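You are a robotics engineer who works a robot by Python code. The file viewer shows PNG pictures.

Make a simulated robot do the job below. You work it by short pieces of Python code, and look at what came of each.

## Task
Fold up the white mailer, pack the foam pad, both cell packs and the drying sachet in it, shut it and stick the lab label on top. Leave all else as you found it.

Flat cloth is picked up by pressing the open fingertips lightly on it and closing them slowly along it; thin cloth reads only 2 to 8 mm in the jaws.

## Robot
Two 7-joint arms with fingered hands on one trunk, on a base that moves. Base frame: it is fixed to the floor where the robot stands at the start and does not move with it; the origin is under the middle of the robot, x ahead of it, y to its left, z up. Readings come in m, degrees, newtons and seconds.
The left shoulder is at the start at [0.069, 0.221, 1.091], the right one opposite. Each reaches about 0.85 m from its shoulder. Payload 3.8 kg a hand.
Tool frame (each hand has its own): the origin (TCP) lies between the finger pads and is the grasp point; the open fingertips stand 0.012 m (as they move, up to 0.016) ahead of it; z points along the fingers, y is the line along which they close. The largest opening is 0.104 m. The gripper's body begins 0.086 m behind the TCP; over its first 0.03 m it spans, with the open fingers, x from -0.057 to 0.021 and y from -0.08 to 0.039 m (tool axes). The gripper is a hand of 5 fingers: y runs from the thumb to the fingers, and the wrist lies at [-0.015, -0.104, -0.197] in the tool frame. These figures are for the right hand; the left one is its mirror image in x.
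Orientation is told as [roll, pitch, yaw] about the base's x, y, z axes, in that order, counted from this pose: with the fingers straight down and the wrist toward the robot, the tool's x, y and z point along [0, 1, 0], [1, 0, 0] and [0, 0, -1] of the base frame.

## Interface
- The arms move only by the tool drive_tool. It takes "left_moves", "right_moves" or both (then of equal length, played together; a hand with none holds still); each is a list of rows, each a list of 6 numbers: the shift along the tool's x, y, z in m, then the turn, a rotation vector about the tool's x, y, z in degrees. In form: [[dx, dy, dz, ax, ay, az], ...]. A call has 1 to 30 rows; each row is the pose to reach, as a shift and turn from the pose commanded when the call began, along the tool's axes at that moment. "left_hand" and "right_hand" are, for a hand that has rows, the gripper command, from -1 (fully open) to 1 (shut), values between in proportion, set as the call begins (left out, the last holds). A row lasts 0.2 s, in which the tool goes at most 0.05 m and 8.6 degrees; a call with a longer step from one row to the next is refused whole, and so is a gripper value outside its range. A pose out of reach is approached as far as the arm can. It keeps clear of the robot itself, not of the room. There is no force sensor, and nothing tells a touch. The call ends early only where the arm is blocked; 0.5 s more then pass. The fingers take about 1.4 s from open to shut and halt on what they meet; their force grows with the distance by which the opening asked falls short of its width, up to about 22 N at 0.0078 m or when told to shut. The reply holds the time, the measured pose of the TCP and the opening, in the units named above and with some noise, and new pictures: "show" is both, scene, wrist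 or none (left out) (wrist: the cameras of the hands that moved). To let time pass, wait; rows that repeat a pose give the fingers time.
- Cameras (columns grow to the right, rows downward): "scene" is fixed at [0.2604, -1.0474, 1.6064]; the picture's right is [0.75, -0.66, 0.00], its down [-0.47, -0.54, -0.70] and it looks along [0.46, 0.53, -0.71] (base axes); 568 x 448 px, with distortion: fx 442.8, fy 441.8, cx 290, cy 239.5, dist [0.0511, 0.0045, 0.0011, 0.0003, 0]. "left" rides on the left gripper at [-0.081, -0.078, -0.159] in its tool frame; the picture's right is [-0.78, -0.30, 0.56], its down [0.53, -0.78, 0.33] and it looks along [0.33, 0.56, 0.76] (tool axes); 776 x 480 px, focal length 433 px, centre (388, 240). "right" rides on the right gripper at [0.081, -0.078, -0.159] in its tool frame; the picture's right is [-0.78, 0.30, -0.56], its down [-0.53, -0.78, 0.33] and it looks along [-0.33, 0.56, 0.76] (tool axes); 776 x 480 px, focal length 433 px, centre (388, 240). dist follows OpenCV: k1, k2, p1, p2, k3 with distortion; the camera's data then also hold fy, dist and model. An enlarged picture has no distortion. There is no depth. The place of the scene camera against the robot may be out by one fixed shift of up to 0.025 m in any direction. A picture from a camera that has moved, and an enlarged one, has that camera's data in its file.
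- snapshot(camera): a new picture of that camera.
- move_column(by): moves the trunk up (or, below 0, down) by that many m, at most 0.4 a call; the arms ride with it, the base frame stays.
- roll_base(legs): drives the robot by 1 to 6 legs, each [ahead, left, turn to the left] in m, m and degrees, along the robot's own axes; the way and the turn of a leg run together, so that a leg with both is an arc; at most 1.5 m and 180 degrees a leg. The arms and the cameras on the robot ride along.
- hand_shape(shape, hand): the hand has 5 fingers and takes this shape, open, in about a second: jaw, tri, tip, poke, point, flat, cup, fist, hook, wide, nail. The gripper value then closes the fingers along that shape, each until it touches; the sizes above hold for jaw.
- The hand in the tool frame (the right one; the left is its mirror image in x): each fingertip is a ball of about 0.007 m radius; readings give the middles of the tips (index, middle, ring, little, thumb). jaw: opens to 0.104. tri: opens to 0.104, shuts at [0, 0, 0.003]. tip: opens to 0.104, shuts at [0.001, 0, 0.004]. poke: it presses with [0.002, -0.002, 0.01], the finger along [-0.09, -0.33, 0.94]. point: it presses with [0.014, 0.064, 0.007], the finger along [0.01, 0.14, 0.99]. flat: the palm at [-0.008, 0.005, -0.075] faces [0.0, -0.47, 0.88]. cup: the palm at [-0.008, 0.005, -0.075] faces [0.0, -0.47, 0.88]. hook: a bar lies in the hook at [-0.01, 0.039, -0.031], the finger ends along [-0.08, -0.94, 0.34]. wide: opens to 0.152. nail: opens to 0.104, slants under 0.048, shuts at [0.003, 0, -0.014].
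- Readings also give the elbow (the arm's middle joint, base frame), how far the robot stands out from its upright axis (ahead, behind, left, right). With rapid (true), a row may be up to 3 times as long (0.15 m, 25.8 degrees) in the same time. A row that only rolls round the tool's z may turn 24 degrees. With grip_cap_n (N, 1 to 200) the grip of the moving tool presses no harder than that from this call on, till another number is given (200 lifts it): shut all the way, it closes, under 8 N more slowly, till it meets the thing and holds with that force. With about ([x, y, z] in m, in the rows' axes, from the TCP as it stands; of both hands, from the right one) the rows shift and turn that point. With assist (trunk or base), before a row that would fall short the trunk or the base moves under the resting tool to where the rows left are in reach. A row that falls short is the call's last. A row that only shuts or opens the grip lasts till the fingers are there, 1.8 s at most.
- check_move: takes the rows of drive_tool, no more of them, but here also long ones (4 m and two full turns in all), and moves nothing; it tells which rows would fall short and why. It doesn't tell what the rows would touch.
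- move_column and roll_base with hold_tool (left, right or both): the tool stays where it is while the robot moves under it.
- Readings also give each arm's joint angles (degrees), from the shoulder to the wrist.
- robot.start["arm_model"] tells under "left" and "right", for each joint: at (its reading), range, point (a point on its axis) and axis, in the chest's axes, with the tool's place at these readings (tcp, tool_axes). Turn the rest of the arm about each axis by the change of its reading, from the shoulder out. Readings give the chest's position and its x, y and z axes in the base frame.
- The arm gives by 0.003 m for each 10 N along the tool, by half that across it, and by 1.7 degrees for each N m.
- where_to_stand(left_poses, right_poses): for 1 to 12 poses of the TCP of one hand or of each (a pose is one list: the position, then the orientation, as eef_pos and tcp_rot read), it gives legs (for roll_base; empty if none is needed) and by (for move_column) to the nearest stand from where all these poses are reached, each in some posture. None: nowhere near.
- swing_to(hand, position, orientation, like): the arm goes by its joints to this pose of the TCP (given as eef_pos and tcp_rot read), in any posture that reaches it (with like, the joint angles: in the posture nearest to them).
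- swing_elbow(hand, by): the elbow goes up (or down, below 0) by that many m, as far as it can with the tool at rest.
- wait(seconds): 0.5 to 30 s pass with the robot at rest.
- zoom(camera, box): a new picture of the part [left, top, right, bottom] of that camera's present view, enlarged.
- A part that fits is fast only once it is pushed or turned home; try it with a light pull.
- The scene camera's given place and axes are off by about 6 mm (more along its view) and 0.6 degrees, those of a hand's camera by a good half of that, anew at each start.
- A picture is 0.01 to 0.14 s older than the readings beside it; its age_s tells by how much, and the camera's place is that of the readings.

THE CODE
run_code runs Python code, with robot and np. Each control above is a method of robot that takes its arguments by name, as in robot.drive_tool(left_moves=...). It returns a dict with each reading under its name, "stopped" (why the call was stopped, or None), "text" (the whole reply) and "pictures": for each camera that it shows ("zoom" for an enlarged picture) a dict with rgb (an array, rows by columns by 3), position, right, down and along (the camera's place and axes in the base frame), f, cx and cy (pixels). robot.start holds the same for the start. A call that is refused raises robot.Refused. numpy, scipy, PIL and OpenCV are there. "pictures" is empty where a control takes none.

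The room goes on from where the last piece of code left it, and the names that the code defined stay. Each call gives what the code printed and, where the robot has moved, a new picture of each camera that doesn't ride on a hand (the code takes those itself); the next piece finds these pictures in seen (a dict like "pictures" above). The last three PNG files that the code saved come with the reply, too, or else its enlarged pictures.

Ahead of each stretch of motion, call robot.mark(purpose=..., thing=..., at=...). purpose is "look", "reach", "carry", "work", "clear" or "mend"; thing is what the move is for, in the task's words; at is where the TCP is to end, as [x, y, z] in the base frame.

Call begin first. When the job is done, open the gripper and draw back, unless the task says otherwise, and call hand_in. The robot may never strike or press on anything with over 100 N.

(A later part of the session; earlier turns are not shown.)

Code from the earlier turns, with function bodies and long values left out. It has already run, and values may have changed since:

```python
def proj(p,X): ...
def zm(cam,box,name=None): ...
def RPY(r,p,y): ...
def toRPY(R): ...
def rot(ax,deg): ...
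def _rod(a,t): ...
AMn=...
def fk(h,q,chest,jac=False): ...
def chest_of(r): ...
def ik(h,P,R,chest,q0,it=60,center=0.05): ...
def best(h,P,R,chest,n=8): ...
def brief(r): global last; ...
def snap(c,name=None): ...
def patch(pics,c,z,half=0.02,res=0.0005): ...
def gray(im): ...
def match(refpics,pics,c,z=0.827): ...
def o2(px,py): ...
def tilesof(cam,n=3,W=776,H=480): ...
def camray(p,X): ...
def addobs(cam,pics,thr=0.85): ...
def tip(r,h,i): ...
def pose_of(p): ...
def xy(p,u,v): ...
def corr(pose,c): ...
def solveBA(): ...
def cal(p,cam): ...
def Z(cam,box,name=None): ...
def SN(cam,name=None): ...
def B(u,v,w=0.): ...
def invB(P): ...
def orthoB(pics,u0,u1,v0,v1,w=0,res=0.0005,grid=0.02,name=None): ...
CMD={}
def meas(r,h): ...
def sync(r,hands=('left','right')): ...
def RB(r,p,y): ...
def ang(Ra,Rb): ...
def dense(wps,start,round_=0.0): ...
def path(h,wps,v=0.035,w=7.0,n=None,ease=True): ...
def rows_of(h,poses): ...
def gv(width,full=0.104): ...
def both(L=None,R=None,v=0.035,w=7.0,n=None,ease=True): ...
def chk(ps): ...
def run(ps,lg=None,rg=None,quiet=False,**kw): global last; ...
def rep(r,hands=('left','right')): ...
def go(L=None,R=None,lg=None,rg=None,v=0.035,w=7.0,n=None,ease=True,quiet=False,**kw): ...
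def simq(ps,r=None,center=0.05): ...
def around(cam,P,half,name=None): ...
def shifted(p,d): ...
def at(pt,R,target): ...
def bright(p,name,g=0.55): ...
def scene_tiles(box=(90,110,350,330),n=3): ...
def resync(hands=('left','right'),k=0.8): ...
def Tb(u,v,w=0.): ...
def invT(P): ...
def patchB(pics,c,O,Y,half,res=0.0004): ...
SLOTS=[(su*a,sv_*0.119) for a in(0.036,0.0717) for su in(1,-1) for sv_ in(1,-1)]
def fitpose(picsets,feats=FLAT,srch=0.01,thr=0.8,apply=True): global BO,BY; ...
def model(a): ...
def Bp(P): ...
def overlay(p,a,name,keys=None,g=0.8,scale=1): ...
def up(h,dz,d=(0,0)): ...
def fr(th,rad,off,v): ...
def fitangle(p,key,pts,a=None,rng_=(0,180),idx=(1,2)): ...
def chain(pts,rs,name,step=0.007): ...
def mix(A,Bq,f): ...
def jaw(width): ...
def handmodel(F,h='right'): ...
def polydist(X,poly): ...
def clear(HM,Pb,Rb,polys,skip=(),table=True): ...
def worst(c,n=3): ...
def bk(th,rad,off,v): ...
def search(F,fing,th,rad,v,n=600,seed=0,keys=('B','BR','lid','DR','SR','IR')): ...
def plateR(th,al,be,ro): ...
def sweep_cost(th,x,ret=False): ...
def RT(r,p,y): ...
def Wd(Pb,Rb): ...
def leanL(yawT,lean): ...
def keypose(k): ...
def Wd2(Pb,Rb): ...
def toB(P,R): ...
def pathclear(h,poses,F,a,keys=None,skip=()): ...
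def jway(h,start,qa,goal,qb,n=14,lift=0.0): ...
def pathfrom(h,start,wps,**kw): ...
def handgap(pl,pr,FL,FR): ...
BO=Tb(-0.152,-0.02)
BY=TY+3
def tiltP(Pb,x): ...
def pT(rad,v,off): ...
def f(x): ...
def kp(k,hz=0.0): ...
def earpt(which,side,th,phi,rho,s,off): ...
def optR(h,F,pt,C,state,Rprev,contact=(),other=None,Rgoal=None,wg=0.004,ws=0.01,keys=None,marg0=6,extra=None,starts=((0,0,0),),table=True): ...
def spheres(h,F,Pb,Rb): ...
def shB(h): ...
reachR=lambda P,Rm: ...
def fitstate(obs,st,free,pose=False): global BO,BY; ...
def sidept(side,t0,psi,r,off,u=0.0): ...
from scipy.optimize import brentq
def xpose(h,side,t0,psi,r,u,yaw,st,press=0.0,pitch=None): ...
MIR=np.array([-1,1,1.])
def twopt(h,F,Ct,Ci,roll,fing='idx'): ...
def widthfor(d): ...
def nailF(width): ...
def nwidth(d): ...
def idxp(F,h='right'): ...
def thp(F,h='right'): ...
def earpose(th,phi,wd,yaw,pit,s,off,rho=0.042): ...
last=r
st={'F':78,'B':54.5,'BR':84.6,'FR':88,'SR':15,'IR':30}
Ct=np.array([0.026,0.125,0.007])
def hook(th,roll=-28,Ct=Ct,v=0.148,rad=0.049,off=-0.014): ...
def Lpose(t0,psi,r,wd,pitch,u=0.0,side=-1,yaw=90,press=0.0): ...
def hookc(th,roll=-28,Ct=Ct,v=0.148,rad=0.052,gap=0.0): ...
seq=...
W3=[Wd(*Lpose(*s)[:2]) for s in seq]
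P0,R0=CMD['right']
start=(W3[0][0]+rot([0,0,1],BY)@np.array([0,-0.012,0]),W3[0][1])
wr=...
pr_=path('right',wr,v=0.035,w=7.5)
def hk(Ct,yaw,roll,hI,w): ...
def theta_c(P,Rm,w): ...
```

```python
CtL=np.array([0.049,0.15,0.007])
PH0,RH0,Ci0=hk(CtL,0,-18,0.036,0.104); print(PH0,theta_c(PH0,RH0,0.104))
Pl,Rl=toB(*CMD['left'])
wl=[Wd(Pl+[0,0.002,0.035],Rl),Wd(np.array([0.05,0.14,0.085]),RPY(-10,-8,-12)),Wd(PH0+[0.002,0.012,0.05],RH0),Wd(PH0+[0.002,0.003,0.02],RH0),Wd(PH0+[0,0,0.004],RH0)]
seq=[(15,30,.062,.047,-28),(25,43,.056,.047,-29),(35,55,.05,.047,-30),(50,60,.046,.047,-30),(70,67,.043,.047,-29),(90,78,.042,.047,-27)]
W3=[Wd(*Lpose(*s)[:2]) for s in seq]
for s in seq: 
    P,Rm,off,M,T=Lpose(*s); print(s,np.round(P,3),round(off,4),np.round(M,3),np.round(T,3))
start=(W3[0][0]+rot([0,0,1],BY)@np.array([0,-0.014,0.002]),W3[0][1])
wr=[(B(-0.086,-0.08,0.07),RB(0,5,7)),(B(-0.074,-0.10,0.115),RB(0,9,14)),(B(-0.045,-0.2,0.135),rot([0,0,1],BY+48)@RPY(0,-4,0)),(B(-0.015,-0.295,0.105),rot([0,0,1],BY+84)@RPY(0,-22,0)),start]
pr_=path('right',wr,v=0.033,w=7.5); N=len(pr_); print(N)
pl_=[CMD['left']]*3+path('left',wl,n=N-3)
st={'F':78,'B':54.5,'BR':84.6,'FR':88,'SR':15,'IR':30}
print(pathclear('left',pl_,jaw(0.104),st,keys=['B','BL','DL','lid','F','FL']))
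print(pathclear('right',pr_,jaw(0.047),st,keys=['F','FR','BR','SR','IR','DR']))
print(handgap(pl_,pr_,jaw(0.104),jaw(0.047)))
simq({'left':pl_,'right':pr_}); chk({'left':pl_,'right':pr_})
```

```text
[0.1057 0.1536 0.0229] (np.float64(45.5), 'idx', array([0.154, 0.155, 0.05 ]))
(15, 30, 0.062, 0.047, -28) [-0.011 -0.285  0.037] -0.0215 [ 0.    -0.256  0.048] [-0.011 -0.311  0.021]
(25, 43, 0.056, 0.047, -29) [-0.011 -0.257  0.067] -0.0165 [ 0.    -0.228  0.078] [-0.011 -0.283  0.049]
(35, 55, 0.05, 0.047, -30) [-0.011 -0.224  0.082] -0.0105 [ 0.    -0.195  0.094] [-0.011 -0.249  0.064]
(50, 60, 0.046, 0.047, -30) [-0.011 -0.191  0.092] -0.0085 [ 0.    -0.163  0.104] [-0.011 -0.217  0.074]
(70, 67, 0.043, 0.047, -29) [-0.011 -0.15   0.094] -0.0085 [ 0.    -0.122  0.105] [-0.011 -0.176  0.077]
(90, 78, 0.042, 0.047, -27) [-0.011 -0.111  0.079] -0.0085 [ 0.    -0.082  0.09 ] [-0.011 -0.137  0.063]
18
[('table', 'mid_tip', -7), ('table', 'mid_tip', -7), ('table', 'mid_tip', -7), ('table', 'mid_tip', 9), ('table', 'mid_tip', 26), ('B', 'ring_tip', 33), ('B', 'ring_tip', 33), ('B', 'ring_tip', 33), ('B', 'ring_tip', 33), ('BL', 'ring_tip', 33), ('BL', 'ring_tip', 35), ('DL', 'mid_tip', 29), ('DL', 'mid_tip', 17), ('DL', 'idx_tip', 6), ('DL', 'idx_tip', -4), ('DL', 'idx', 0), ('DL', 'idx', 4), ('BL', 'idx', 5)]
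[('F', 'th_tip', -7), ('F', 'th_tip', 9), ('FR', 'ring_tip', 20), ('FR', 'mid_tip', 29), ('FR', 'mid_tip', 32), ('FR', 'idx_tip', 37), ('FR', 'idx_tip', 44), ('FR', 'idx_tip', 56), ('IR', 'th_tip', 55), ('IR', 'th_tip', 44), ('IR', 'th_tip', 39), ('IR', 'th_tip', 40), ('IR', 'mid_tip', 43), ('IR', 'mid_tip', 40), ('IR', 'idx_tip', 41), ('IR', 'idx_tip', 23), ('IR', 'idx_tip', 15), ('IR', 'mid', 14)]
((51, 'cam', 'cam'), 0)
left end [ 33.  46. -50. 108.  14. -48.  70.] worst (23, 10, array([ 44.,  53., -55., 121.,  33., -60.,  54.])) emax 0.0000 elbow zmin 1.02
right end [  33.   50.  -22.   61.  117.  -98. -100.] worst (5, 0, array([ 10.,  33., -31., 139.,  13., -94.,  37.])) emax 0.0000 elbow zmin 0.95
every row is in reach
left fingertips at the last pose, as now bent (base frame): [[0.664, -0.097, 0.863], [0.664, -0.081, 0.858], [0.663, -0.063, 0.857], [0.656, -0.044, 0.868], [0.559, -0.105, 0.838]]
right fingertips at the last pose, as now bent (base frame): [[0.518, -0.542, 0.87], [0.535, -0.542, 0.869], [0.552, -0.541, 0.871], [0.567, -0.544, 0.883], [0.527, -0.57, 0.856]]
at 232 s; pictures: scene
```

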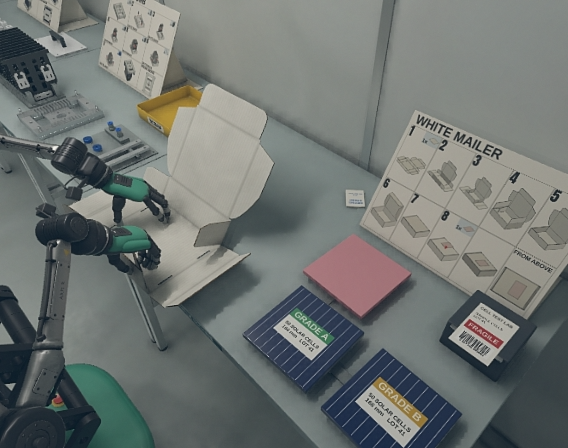

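```python
wl=[Wd(Pl+[0,0.002,0.035],Rl),Wd(np.array([0.05,0.165,0.07]),RPY(-12,-8,-10)),Wd(PH0+[-0.002,0.04,0.042],RH0),Wd(PH0+[0.003,0.03,0.018],RH0),Wd(PH0+[0.001,0.012,0.008],RH0),Wd(PH0+[0,0.002,0.005],RH0)]
pl_=[CMD['left']]*3+path('left',wl,n=N-3)
dn=pathfrom('left',CMD['left'],wl,n=60)
c=pathclear('left',dn,jaw(0.104),st,keys=['B','BL','DL','lid','F','FL']); print(c[20:])
ok=min(x[2] for x in c[20:])>=3
r=chk({'left':pl_,'right':pr_})
if ok and 'every row' in r['text']:
    robot.mark(purpose='reach',thing='white mailer: back wall (left hand) and right side wall (right hand)',at=np.round(pr_[-1][0],3).tolist())
    r=run({'left':pl_,'right':pr_},lg=-1,rg=gv(0.047))
    pr=SN('right'); pl=SN('left'); ps_=around('scene',B(0,-0.05,0.05),150)
    overlay(pr,st,'r.png'); overlay(pl,st,'l.png'); overlay(ps_,st,'s.png')
```

```text
[('B', 'ring_tip', 28), ('B', 'ring_tip', 28), ('BL', 'ring_tip', 28), ('BL', 'ring_tip', 27), ('BL', 'ring_tip', 27), ('BL', 'ring_tip', 27), ('BL', 'ring_tip', 26), ('BL', 'ring_tip', 26), ('BL', 'ring_tip', 26), ('BL', 'ring_tip', 25), ('BL', 'ring_tip', 25), ('BL', 'ring_tip', 25), ('BL', 'ring_tip', 25), ('BL', 'ring_tip', 25), ('BL', 'ring_tip', 24), ('BL', 'ring_tip', 21), ('BL', 'ring_tip', 19), ('BL', 'ring_tip', 17), ('BL', 'ring_tip', 16), ('BL', 'mid_tip', 15), ('BL', 'mid_tip', 15), ('BL', 'mid_tip', 15), ('BL', 'mid_tip', 16), ('BL', 'mid_tip', 18), ('BL', 'mid_tip', 20), ('BL', 'mid_tip', 23), ('BL', 'mid_tip', 26), ('BL', 'mid_tip', 26), ('BL', 'mid_tip', 23), ('BL', 'mid_tip', 22), ('BL', 'idx', 21), ('BL', 'idx', 19), ('BL', 'idx', 17), ('BL', 'idx', 15), ('BL', 'idx', 13), ('BL', 'idx', 11), ('BL', 'idx', 9), ('BL', 'idx', 8), ('BL', 'idx', 7), ('BL', 'idx', 6)]
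every row is in reach
left fingertips at the last pose, as now bent (base frame): [[0.663, -0.095, 0.864], [0.664, -0.079, 0.859], [0.663, -0.061, 0.858], [0.656, -0.042, 0.869], [0.559, -0.103, 0.839]]
right fingertips at the last pose, as now bent (base frame): [[0.518, -0.542, 0.87], [0.535, -0.542, 0.869], [0.552, -0.541, 0.871], [0.567, -0.544, 0.883], [0.527, -0.57, 0.856]]
t 237.0 stopped: None
  left box [0.1074 0.1543 0.0273] err mm [ 1.7 -1.3 -0.5] ang 0.3 w 0.1019 q [35, 48, -52, 109, 15, -48, 72] elb [0.21 0.18 1.02]
     idx [0.1652 0.1508 0.0407] mid [0.1662 0.1668 0.034 ] thumb [0.0506 0.1516 0.0112]
  right box [-0.0112 -0.2984  0.039 ] err mm [-0.2  0.8 -0.3] ang 0.5 w 0.0464 q [29, 41, -4, 63, 103, -105, -97] elb [ 0.24 -0.65  1.01]
     idx [-0.017  -0.2695  0.0501] mid [-0.0002 -0.2705  0.0503] thumb [-0.0112 -0.3248  0.0218]
at 237 s; pictures: scene, r.png, l.png, s.png
```

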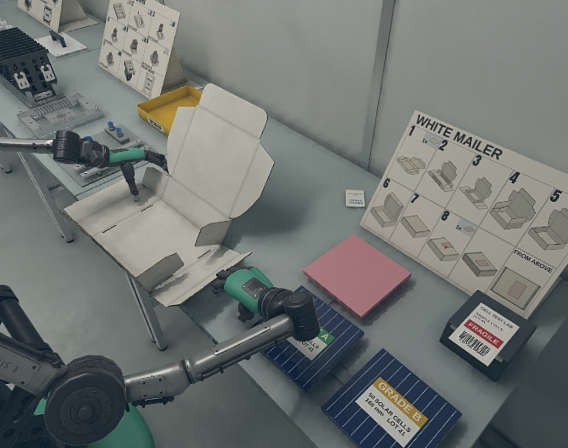

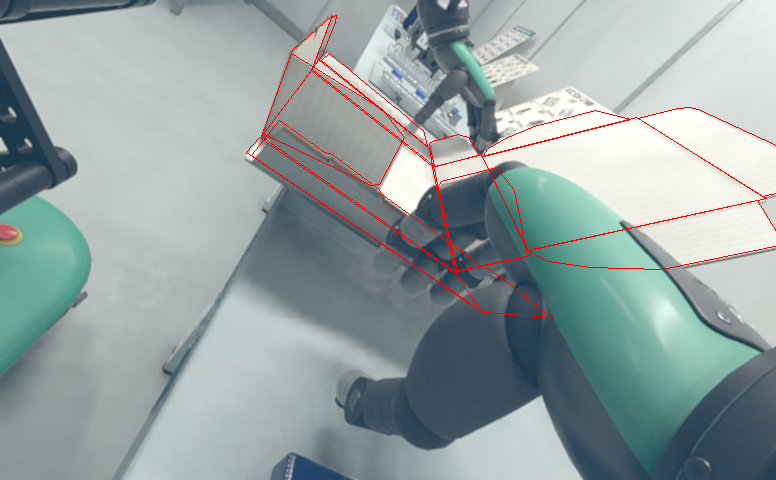

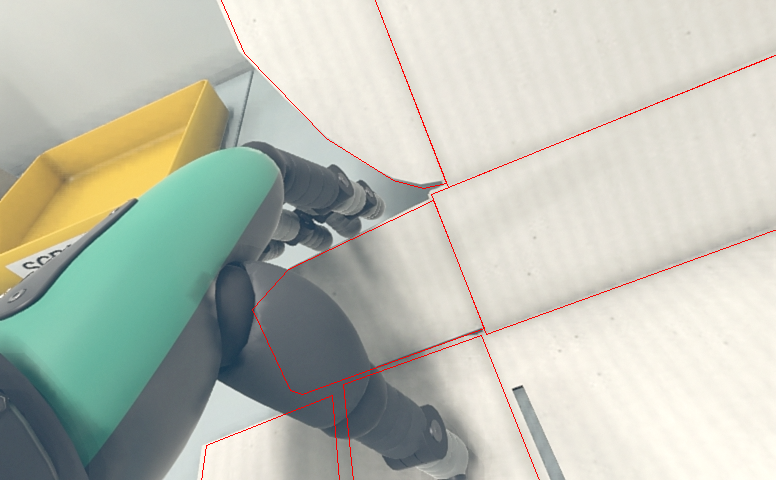

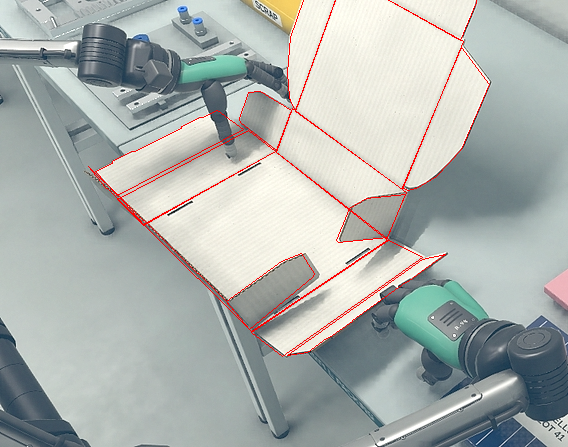

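```python
Ctp=CtL+[0,0,-0.004]
A1=hk(CtL+[0,0,-0.002],0,-18,0.039,0.094); A2=hk(Ctp,0,-18,0.043,0.082); A3=hk(Ctp,0,-18,0.045,0.077)
for A_,w in((A1,.094),(A2,.082),(A3,.077)): print(np.round(A_[0],4),theta_c(A_[0]+[0,0,0.002],A_[1],w))
robot.mark(purpose='work',thing='white mailer: back wall',at=np.round(Bp(A3[0]),3).tolist())
r=run({'left':[Wd(*A_[:2]) for A_ in(A1,A2,A3)]},lg=gv(0.077))
st['B']=85
pr=SN('right'); pl=SN('left'); ps_=around('scene',B(0,-0.05,0.08),150)
overlay(pr,st,'r.png'); overlay(pl,st,'l.png'); overlay(ps_,st,'s.png',scale=1.6)
```

```text
[0.0998 0.1537 0.0234] (np.float64(64.5), 'idx', array([0.138, 0.156, 0.061]))
[0.0921 0.1537 0.0245] (np.float64(80.0), 'idx', array([0.118, 0.158, 0.07 ]))
[0.0888 0.1537 0.0255] (np.float64(85.5), 'idx', array([0.116, 0.156, 0.066]))
t 238.3 stopped: None
  left box [0.0894 0.1536 0.0279] err mm [ 0.7 -0.1  2.5] ang 0.3 w 0.0705 q [21, 47, -47, 114, -13, -42, 85] elb [0.17 0.18 1.  ]
     idx [0.1289 0.1501 0.047 ] mid [0.132  0.1657 0.0413] thumb [0.0593 0.1489 0.0092]
at 239 s; pictures: scene, r.png, l.png, s.png
```

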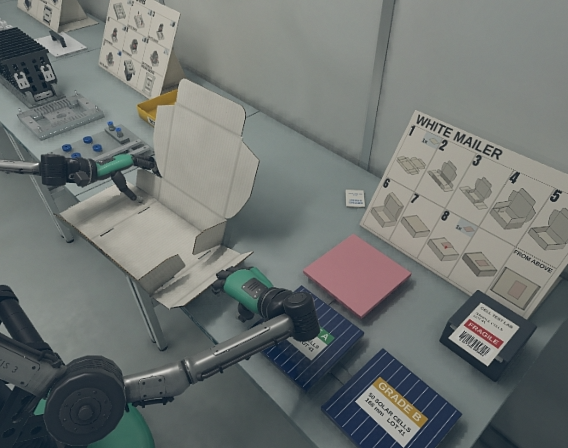

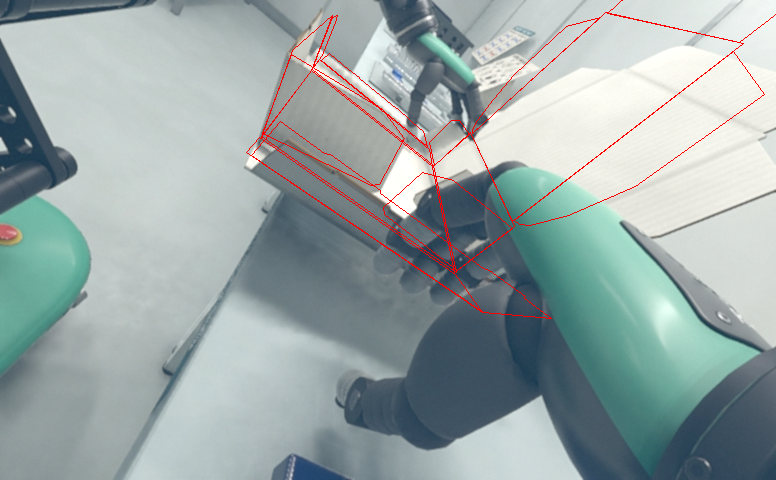

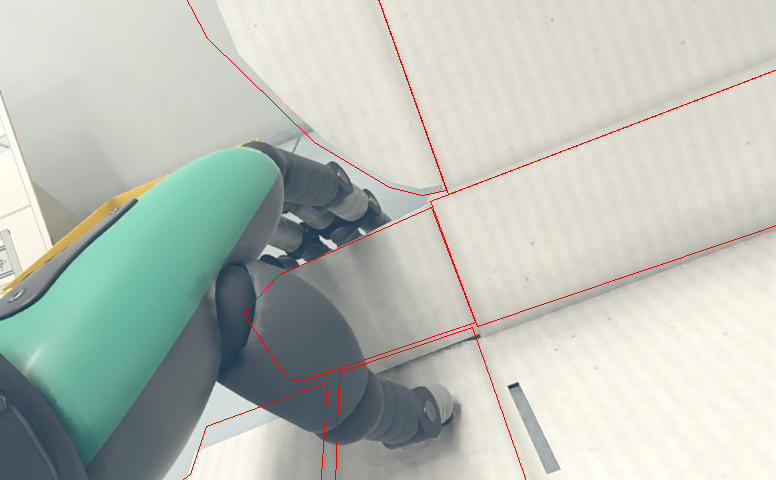

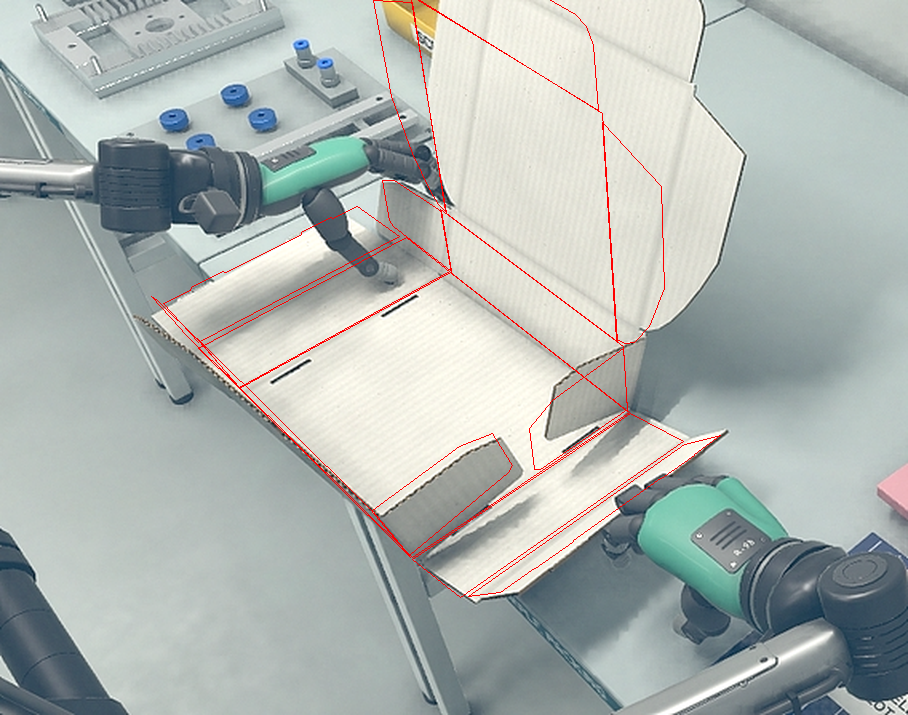

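```python
print(SLOTS)
O_old,Y_old=BO.copy(),BY
t1=around('scene',B(0,0.1,0),50); t2=around('scene',B(0,-0.11,0),50); tl=SN('left')
fitpose([[t1],[t2],[tl]],feats=SLOTS,srch=0.018,thr=0.6)
print((BO-O_old)@rot([0,0,1],BY),BY-Y_old)
st['B']=73
ps_=around('scene',B(0,-0.02,0.10),150); overlay(ps_,st,'s.png',scale=1.6); overlay(SN('right'),st,'r.png'); overlay(tl,st,'l.png')
```

```text
[(0.036, 0.119), (0.036, -0.119), (-0.036, 0.119), (-0.036, -0.119), (0.0717, 0.119), (0.0717, -0.119), (-0.0717, 0.119), (-0.0717, -0.119)]
5 matches; resid mm [('s', 0.3, 0.0), ('s', -0.1, -0.0), ('s', -0.1, 0.0), ('s', -0.1, -0.0), ('s', -0.0, 0.0)]
box in table frame [-0.1576 -0.0196  0.    ] yaw 4.77
[-0.0035 -0.005   0.    ] 2.6916749563990985
at 239 s; pictures: s.png, r.png, l.png
```

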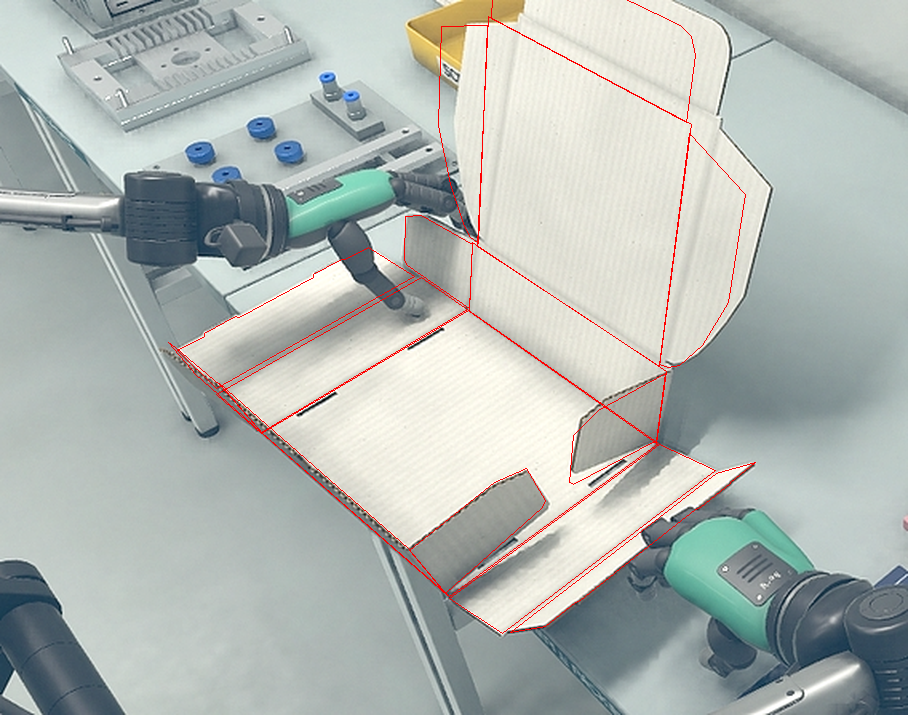

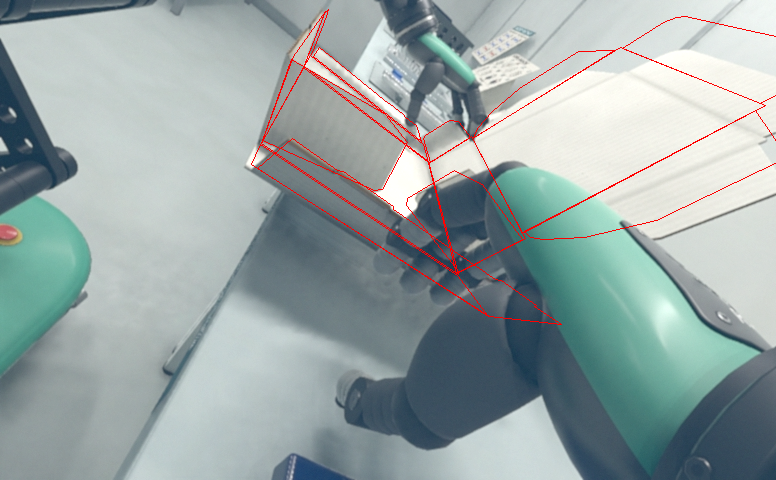

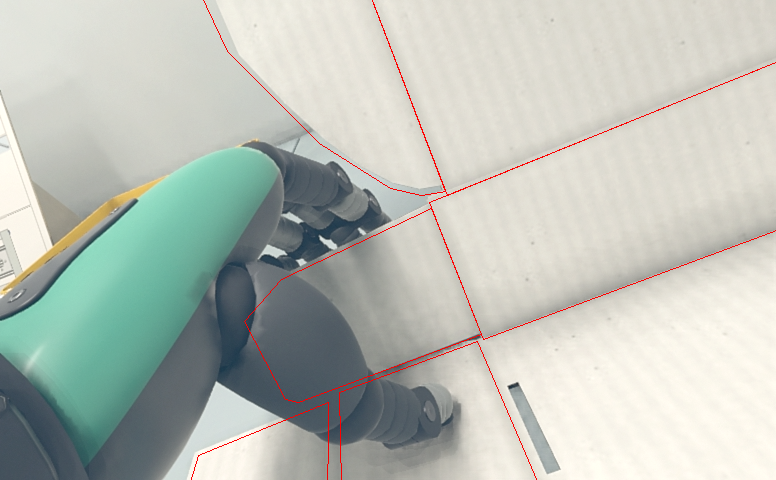

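```python
Pm,Rm_=toB(*meas(last,'left')); print(np.round(Pm,4),np.round(toRPY(Rm_),1),last['left_fingertips'])
print('nominal',thp(jaw(.077),'left'),idxp(jaw(.077),'left'))
print(theta_c(Pm,Rm_,0.077),theta_c(Pm,Rm_,0.0705))
Pc,Rc=toB(*CMD['left']); Tn=Pc+Rc@thp(jaw(.077),'left'); print('thumb nominal',Tn,'actual',invB(tip(last,'left',4)))
for w,dp,du,dz in[(0.05,-5,0.012,-0.001),(0.046,-5,0.014,-0.001),(0.046,-7,0.014,-0.001),(0.04,-4,0.017,-0.001)]:
    Rn=rot([0,1,0],dp)@Rc; Pn=Tn+[du,0,dz]-Rn@thp(jaw(w),'left'); tc=theta_c(Pn+[0,0,0.003],Rn,w)
    m=model({**st,'B':tc[0]})
    print(w,dp,np.round(Pn,4),tc,'idx tip',np.round(Pn+[0,0,.003]+Rn@idxp(jaw(w),'left'),3),worst(clear(handmodel(jaw(w),'left'),Pn+[0,0,.003],Rn,{k:m[k] for k in('DL','lid','B','F','FL')},table=False),3))
```

```text
[0.1    0.1542 0.0279] [-20.1 -26.7   1.9] [[-0.006, 0.0435, 0.0028], [0.0107, 0.0448, 0.0041], [0.0282, 0.0447, 0.0013], [0.0421, 0.0453, -0.0132], [-0.001, -0.0356, 0.0036]]
nominal [-0.     -0.0458  0.0023] [-0.006   0.0455  0.0033]
(np.float64(73.5), 'idx', array([0.127, 0.156, 0.066])) (np.float64(76.5), 'idx', array([0.125, 0.156, 0.065]))
thumb nominal [0.0595 0.1526 0.003 ] actual [0.0697 0.151  0.0092]
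0.05 -5 [0.0979 0.1542 0.0211] (np.float64(91.0), 'idx', array([0.11 , 0.157, 0.066])) idx tip [0.126 0.148 0.04 ] [('DL', 'idx', 7), ('B', 'idx', 25), ('FL', 'wrist_tip', 31)]
0.046 -5 [0.0982 0.1541 0.0201] (np.float64(92.5), 'idx', array([0.105, 0.158, 0.07 ])) idx tip [0.125 0.148 0.038] [('DL', 'idx', 5), ('B', 'idx', 25), ('FL', 'wrist_tip', 30)]
0.046 -7 [0.0975 0.1541 0.021 ] (np.float64(93.5), 'idx', array([0.107, 0.157, 0.065])) idx tip [0.123 0.148 0.04 ] [('DL', 'idx', 6), ('FL', 'wrist_tip', 24), ('B', 'idx', 25)]
0.04 -4 [0.0989 0.1541 0.0182] (np.float64(94.0), 'idx', array([0.106, 0.158, 0.067])) idx tip [0.123 0.148 0.034] [('DL', 'idx', 4), ('B', 'idx', 26), ('FL', 'wrist_tip', 32)]
at 239 s; pictures: none, as the robot has not moved
```

```python
w=0.05; Rn=rot([0,1,0],-5)@Rc; Pn=Tn+[0.012,0,-0.001]-Rn@thp(jaw(w),'left')
r=run({'left':path('left',[Wd(Pn,Rn)],n=3,ease=False)},lg=gv(w))
t1=around('scene',B(0,0.1,0),50); t2=around('scene',B(0,-0.11,0),50); tl=SN('left')
O_old,Y_old=BO.copy(),BY
fitpose([[t1],[t2],[tl]],feats=SLOTS,srch=0.018,thr=0.6); print((BO-O_old)@rot([0,0,1],BY),BY-Y_old)
st['B']=84
ps_=around('scene',B(0,-0.02,0.10),150); overlay(ps_,st,'s.png',scale=1.6); overlay(SN('right'),st,'r.png'); overlay(tl,st,'l.png')
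```

```text
t 239.8 stopped: None
  left box [0.0983 0.1538 0.0241] err mm [ 0.4 -0.3  3. ] ang 0.4 w 0.0462 q [17, 46, -46, 113, -25, -39, 91] elb [0.15 0.18 0.99]
     idx [0.1262 0.1479 0.0396] mid [0.1301 0.1631 0.0346] thumb [0.0781 0.1521 0.0095]
5 matches; resid mm [('s', -0.0, 0.1), ('s', -0.0, 0.1), ('s', -0.0, 0.1), ('s', -0.0, 0.1), ('s', 0.0, -0.3)]
box in table frame [-0.1621 -0.0234  0.    ] yaw 6.91
[-0.005  -0.0032  0.    ] 2.1442049925698567
at 240 s; pictures: scene, s.png, r.png, l.png
```

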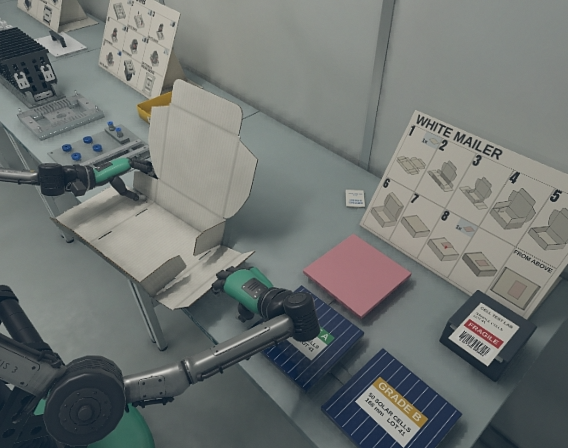

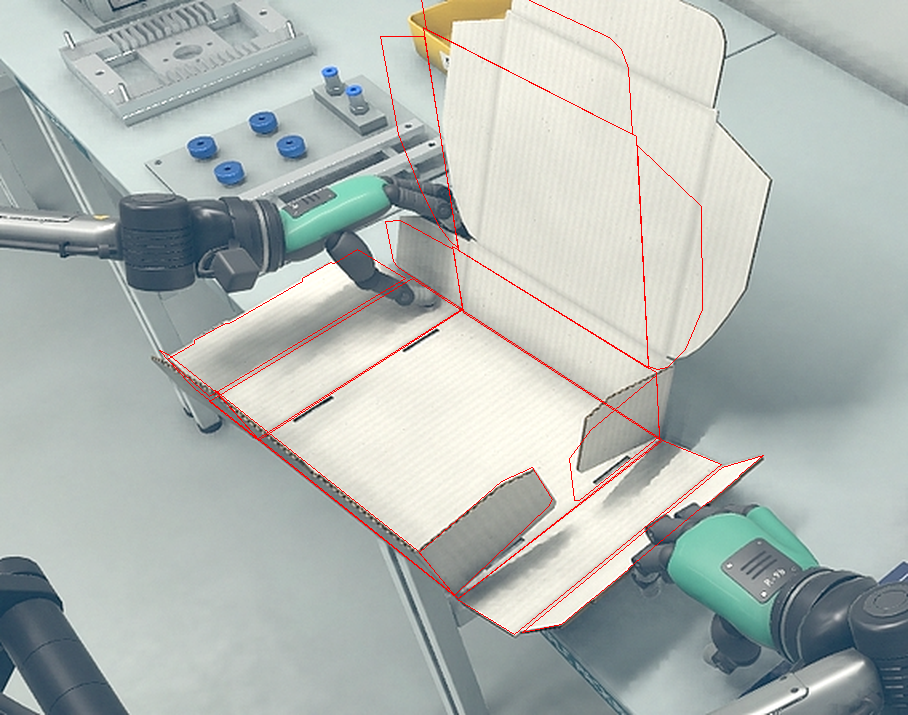

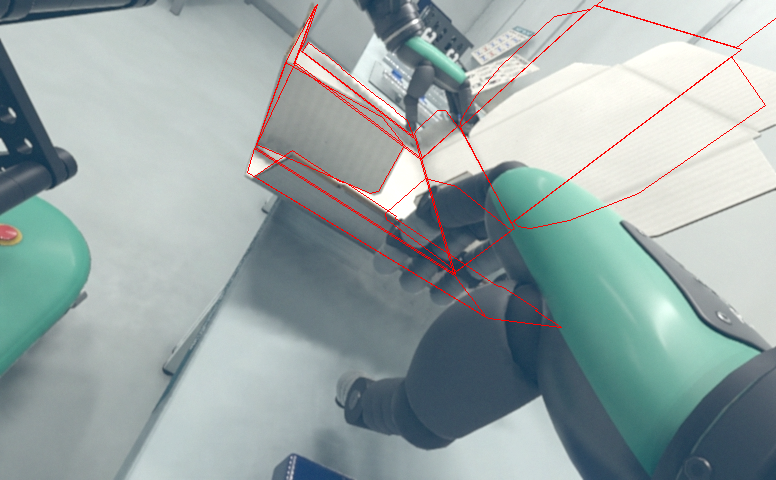

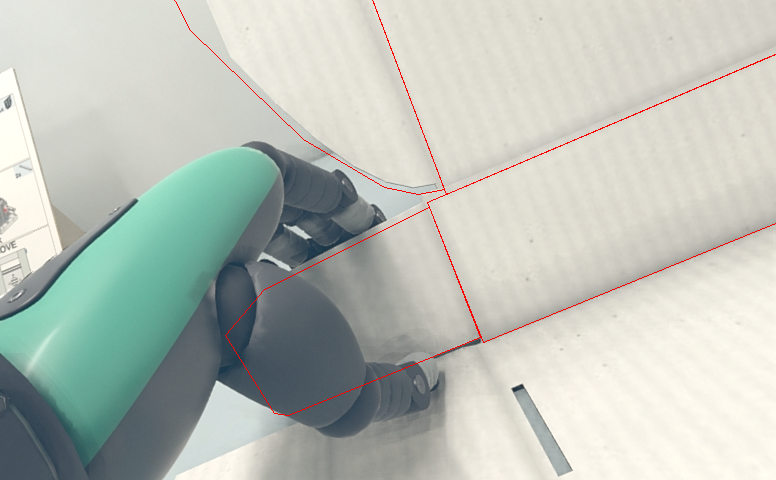

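```python
print(last['left_fingertips'])
Pc,Rc=toB(*CMD['left']); print(np.round(Pc,4),np.round(toRPY(Rc),1))
for pit in(-8,-12,-16):
  for roll in(-18,-24):
    Rn=rot([0,1,0],pit)@rot([1,0,0],roll)@RPY(0,0,0); Pn=bk(86,0.028,0,0.156)
    HM=handmodel(jaw(0.003),'left'); A,nm=HM; X=Pn+A[:,:3]@Rn.T
    # wall angle about the pinch point at which the top edge meets a finger shaft
    sel=(A[:,2]<-0.02)&np.array([n[:3] in('idx','mid','rin','lit') for n in nm]); res=None
    for th in np.arange(110,60,-0.5):
        poly=model({'B':th})['BL']; poly=poly+(Pn-bk(th,0.028,0,0.156)); d=polydist(X[sel],poly)-A[sel,3]
        if d.min()<0: res=(th,nm[sel][d.argmin()],np.round(X[sel][d.argmin()],3)); break
    m=model({**st,'B':86}); print(pit,roll,res,worst(clear(HM,Pn,Rn,{k:m[k] for k in('DL','lid','B','F','FL','SL')}),4))
```

```text
[[-0.0057, 0.0318, 0.0036], [0.0107, 0.0328, 0.0045], [0.028, 0.0326, 0.0005], [0.042, 0.0367, -0.0121], [-0.0006, -0.0249, 0.0022]]
[0.1085 0.1536 0.0211] [-20.1 -31.7  -0.5]
-8 -18 (np.float64(82.0), np.str_('idx'), array([0.118, 0.157, 0.057])) [('DL', 'palm_tip', 1), ('SL', 'th_tip', 15), ('table', 'ring_tip', 15), ('B', 'idx_tip', 19)]
-8 -24 (np.float64(82.0), np.str_('idx'), array([0.118, 0.16 , 0.057])) [('DL', 'palm_tip', 10), ('table', 'ring_tip', 13), ('SL', 'ring_tip', 14), ('B', 'idx_tip', 19)]
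-12 -18 (np.float64(86.0), np.str_('idx'), array([0.116, 0.157, 0.058])) [('DL', 'palm_tip', 0), ('SL', 'th_tip', 14), ('table', 'ring_tip', 16), ('B', 'idx_tip', 19)]
-12 -24 (np.float64(86.0), np.str_('idx'), array([0.116, 0.16 , 0.058])) [('DL', 'palm_tip', 9), ('table', 'ring_tip', 14), ('SL', 'th_tip', 14), ('B', 'idx_tip', 19)]
-16 -18 (np.float64(90.0), np.str_('idx'), array([0.113, 0.157, 0.059])) [('DL', 'idx', 1), ('SL', 'th_tip', 13), ('table', 'th_tip', 16), ('B', 'idx_tip', 19)]
-16 -24 (np.float64(90.0), np.str_('idx'), array([0.113, 0.16 , 0.059])) [('DL', 'idx', 8), ('SL', 'th_tip', 13), ('table', 'ring_tip', 14), ('B', 'idx_tip', 19)]
at 240 s; pictures: none, as the robot has not moved
```

```python
Rn=rot([0,1,0],-13.5)@rot([1,0,0],-25)@RPY(0,0,0); Pn=bk(85,0.028,0,0.158)
rows=path('left',[Wd(Pn+[0.004,0,0.001],Rn)],n=3,ease=False)+[Wd(Pn,Rn)]
robot.mark(purpose='work',thing='white mailer: back wall, pinched by its left ear',at=np.round(Bp(Pn),3).tolist())
r=run({'left':rows},lg=1)
def refit(srch=0.018,extra=()):
    global O_old,Y_old
    O_old,Y_old=BO.copy(),BY
    fitpose([[around('scene',B(0,0.1,0),50)],[around('scene',B(0,-0.11,0),50)]]+[[SN(c)] for c in extra],feats=SLOTS,srch=srch,thr=0.6); print('moved',(BO-O_old)@rot([0,0,1],BY),round(BY-Y_old,2))
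def views(c=(0,-0.02,0.08),half=140,hands=('right','left'),keys=None):
    overlay(around('scene',B(*c),half),st,'s.png',scale=1.6,keys=keys)
    for h in hands: overlay(SN(h),st,h[0]+'.png',keys=keys)
refit(); st['B']=85; views()
```

```text
t 241.4 stopped: None
  left box [0.1051 0.158  0.0267] err mm [1.2 0.  0.3] ang 0.3 w 0.0263 q [29, 52, -50, 113, 12, -43, 79] elb [0.19 0.2  1.03]
     idx [0.1361 0.1511 0.0329] mid [0.1216 0.167  0.0222] thumb [0.0882 0.1576 0.0196]
5 matches; resid mm [('s', -0.0, 0.1), ('s', -0.0, 0.1), ('s', -0.0, 0.1), ('s', -0.0, 0.1), ('s', 0.0, -0.3)]
box in table frame [-0.1641 -0.0226  0.    ] yaw 7.26
moved [-0.0019  0.001   0.    ] 0.35
at 242 s; pictures: scene, s.png, r.png, l.png
```

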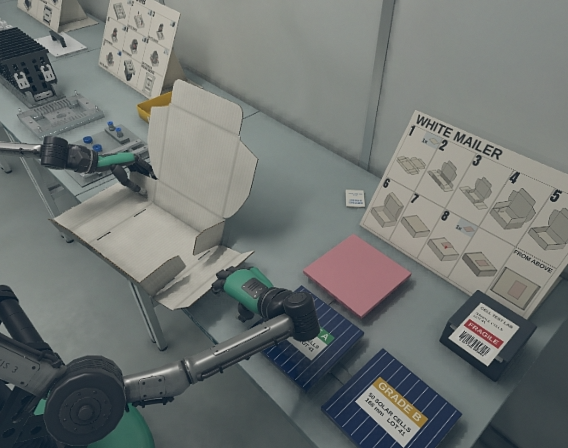

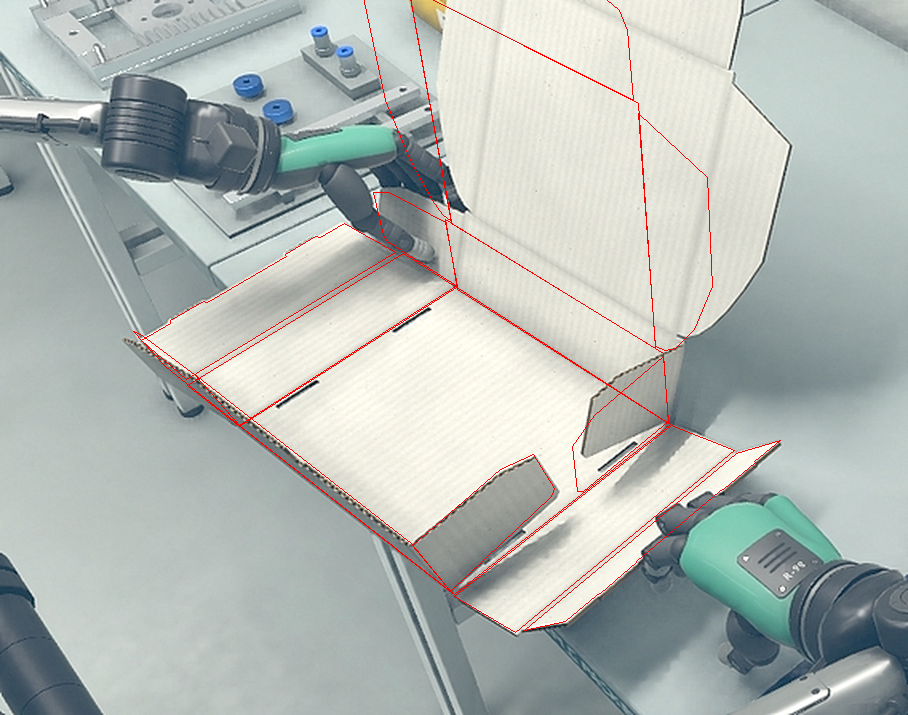

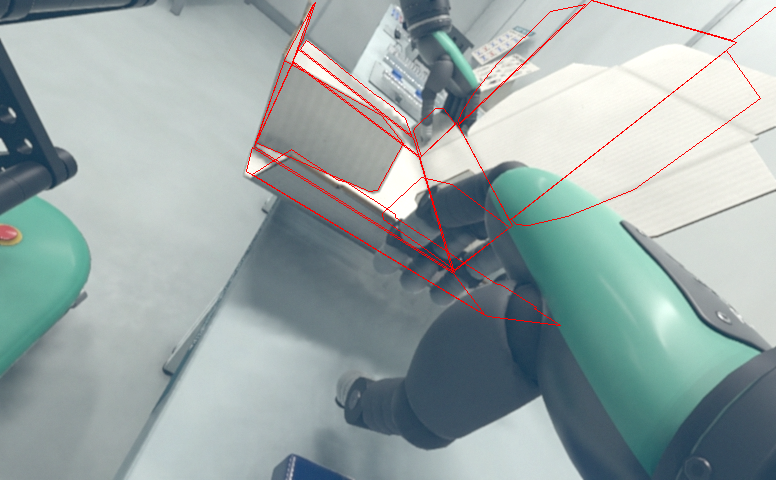

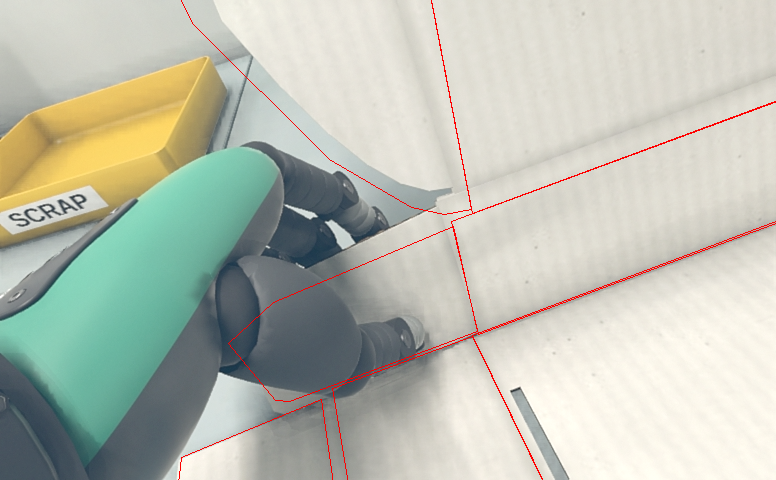

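```python
r=robot.snapshot(camera='left'); print(r['text'][:1500])
bright(around('right',B(0.105,0.155,0.04),60),'r.png',0.7); bright(around('scene',B(0.105,0.155,0.04),40),'s.png',0.7); bright(around('left',B(0.105,0.155,0.04),150),'l.png',0.8)
```

```text
taken
at 242 s; pictures: r.png, s.png, l.png
```

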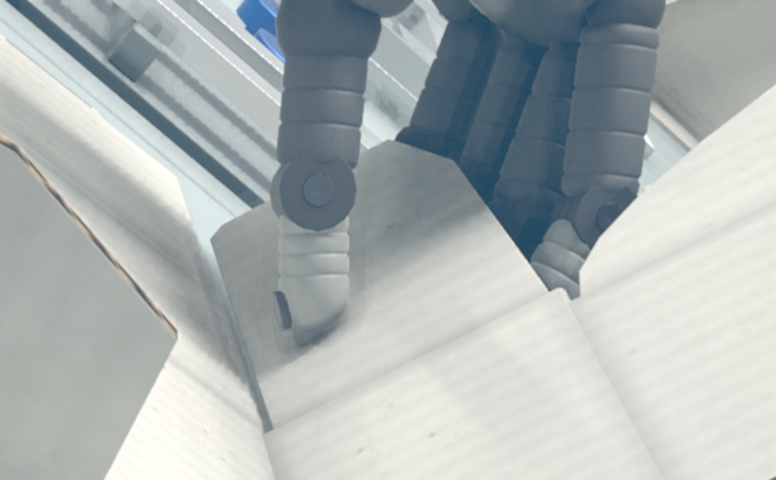

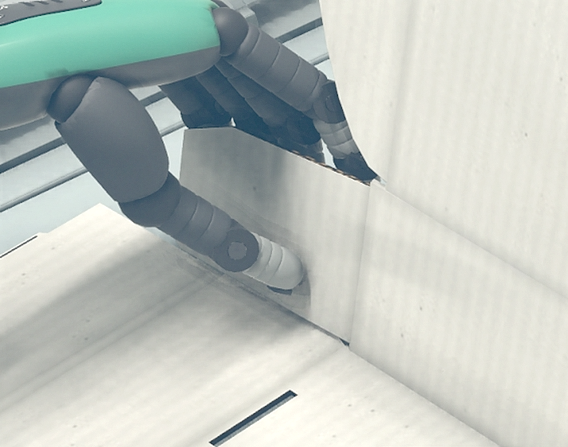

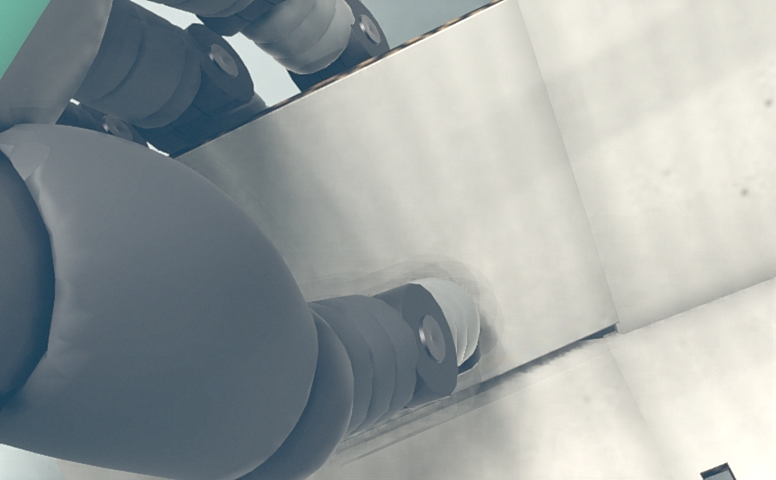

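```python
print(last['text'][:2500])
r=robot.wait(seconds=0.5); last=r; rep(r,['left']); print(r['left_fingertips'])
```

```text
time: 241.4
left_eef_pos: [0.5861, -0.0943, 0.8511]
left_tcp_rot: [-24.9, -13.6, 9.3]
left_width: 0.0263
left_shape: jaw
left_fingertips: [[-0.0059, 0.0315, 0.0041], [0.0116, 0.015, 0.0038], [0.0277, 0.0124, 0.0011], [0.0427, 0.016, -0.0114], [0.0009, -0.0181, 0.0028]]
left_joint angles: [29.4, 52.3, -50.3, 113.1, 12.1, -42.8, 79.3]
left_elbow: [0.1862, 0.1971, 1.0299]
right_eef_pos: [0.5241, -0.5562, 0.8629]
right_tcp_rot: [-0.2, -27.6, 94.1]
right_width: 0.0469
right_shape: jaw
right_fingertips: [[0.0059, 0.0307, 0.0035], [-0.0112, 0.0307, 0.0042], [-0.0286, 0.0315, -0.0006], [-0.0429, 0.0326, -0.0116], [-0.0001, -0.0314, 0.003]]
right_joint angles: [28.8, 41.1, -4.2, 63.2, 103.0, -104.9, -96.8]
right_elbow: [0.2353, -0.6494, 1.0105]
left joints allow a turn about the tool's z of: [40.0, -130.0]
trunk travel left (down, up): [-0.275, 0.181]
robot x, y, heading: [0.0681, -0.2442, 2.3]
stands out: [0.567, 0.366, 0.516, 0.56]
chest position: [0.0644, -0.2465, 1.2034]
chest axes: [[0.9955, 0.035, -0.0876], [-0.0352, 0.9994, 0.0001], [0.0875, 0.003, 0.9962]]
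t 242.7 stopped: None
  left box [0.1068 0.1548 0.0274] err mm [ 0.  -1.6  1. ] ang 0.2 w 0.0086 q [29, 52, -50, 113, 12, -43, 79] elb [0.19 0.2  1.03]
     idx [0.1244 0.1475 0.0327] mid [0.1168 0.164  0.0201] thumb [0.1064 0.1529 0.0283]
[[-0.0069, 0.0184, 0.0022], [0.0124, 0.0079, 0.0047], [0.0284, 0.0114, -0.0003], [0.042, 0.014, -0.0126], [-0.0021, -0.0002, -0.0001]]
at 243 s; pictures: scene
```

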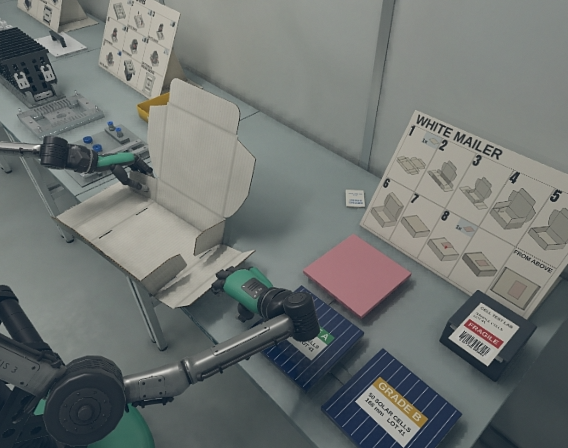

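```python
refit(); st['B']=78; views()
bright(around('right',B(0.105,0.155,0.04),70),'l.png',0.7)
```

```text
5 matches; resid mm [('s', -0.0, -0.0), ('s', -0.0, 0.1), ('s', -0.0, -0.1), ('s', -0.0, 0.1), ('s', 0.1, -0.0)]
box in table frame [-0.1593 -0.021   0.    ] yaw 6.88
moved [0.005 0.001 0.   ] -0.38
at 243 s; pictures: s.png, r.png, l.png
```

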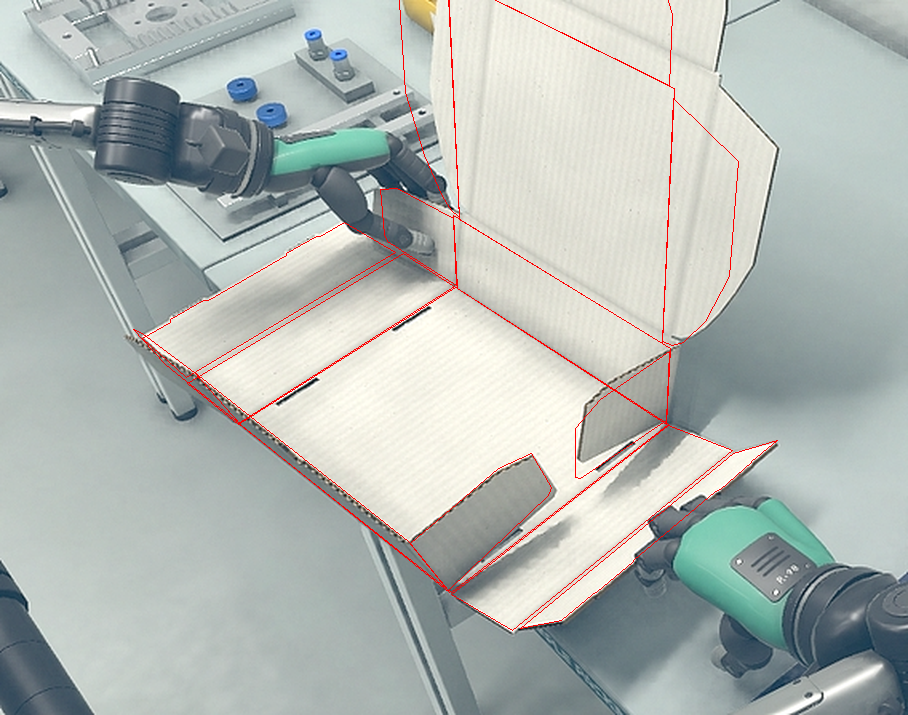

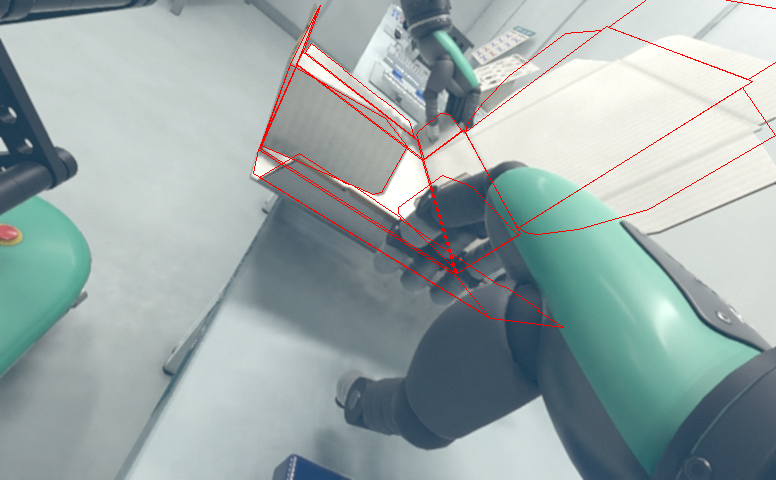

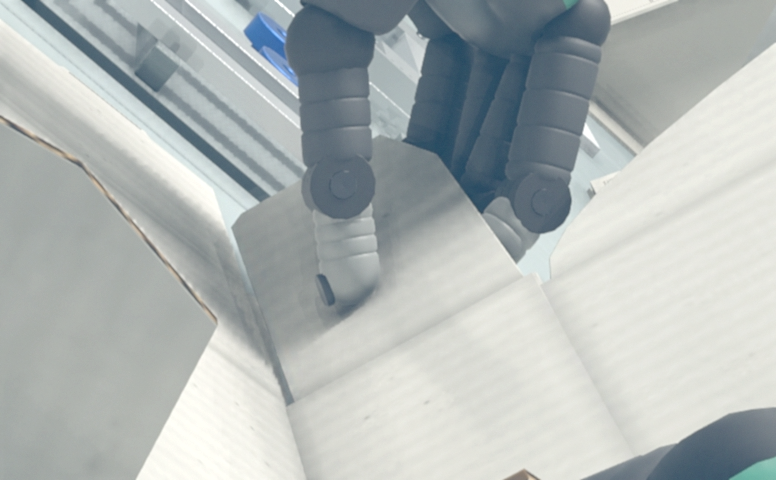

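```python
def swingB(h,axis,pt,deg,shift=(0,0,0)):
    Pc,Rc=toB(*CMD[h]); Q=rot(axis,deg); return Wd(np.array(pt)+Q@(Pc-np.array(pt))+np.array(shift),Q@Rc)
tg=swingB('left',[0,1,0],[0.1015,0,-0.0015],-16,(0,0,-0.001))
Pn,Rn=toB(*tg); m=model({**st,'B':86}); print(worst(clear(handmodel(jaw(0.01),'left'),Pn,Rn,{k:m[k] for k in('DL','lid','B','F','FL','SL')}),4))
r=run({'left':path('left',[tg],n=4)}); print(r['left_fingertips'])
refit(); st['B']=85; views()
bright(around('right',B(0.105,0.155,0.04),70),'l.png',0.7)
```

```text
[('SL', 'th_tip', 8), ('table', 'th_tip', 11), ('B', 'idx_tip', 18), ('DL', 'idx', 20)]
t 244.2 stopped: None
  left box [0.0935 0.1554 0.0268] err mm [ 0.3 -0.6  2.7] ang 0.3 w 0.0033 q [15, 50, -44, 115, -21, -34, 93] elb [0.15 0.19 1.  ]
     idx [0.1078 0.15   0.0348] mid [0.1037 0.1641 0.02  ] thumb [0.0933 0.1522 0.0279]
[[-0.0048, 0.0164, 0.0023], [0.0126, 0.0055, 0.0062], [0.0278, 0.0083, 0.0004], [0.0423, 0.0108, -0.011], [-0.0033, 0.0004, 0.0004]]
4 matches; resid mm [('s', 0.0, 0.0), ('s', 0.0, 0.0), ('s', 0.0, 0.0), ('s', 0.0, 0.0)]
box in table frame [-0.1543 -0.0215  0.    ] yaw 7.76
moved [ 0.0049 -0.0012  0.    ] 0.89
at 244 s; pictures: scene, s.png, r.png, l.png
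```

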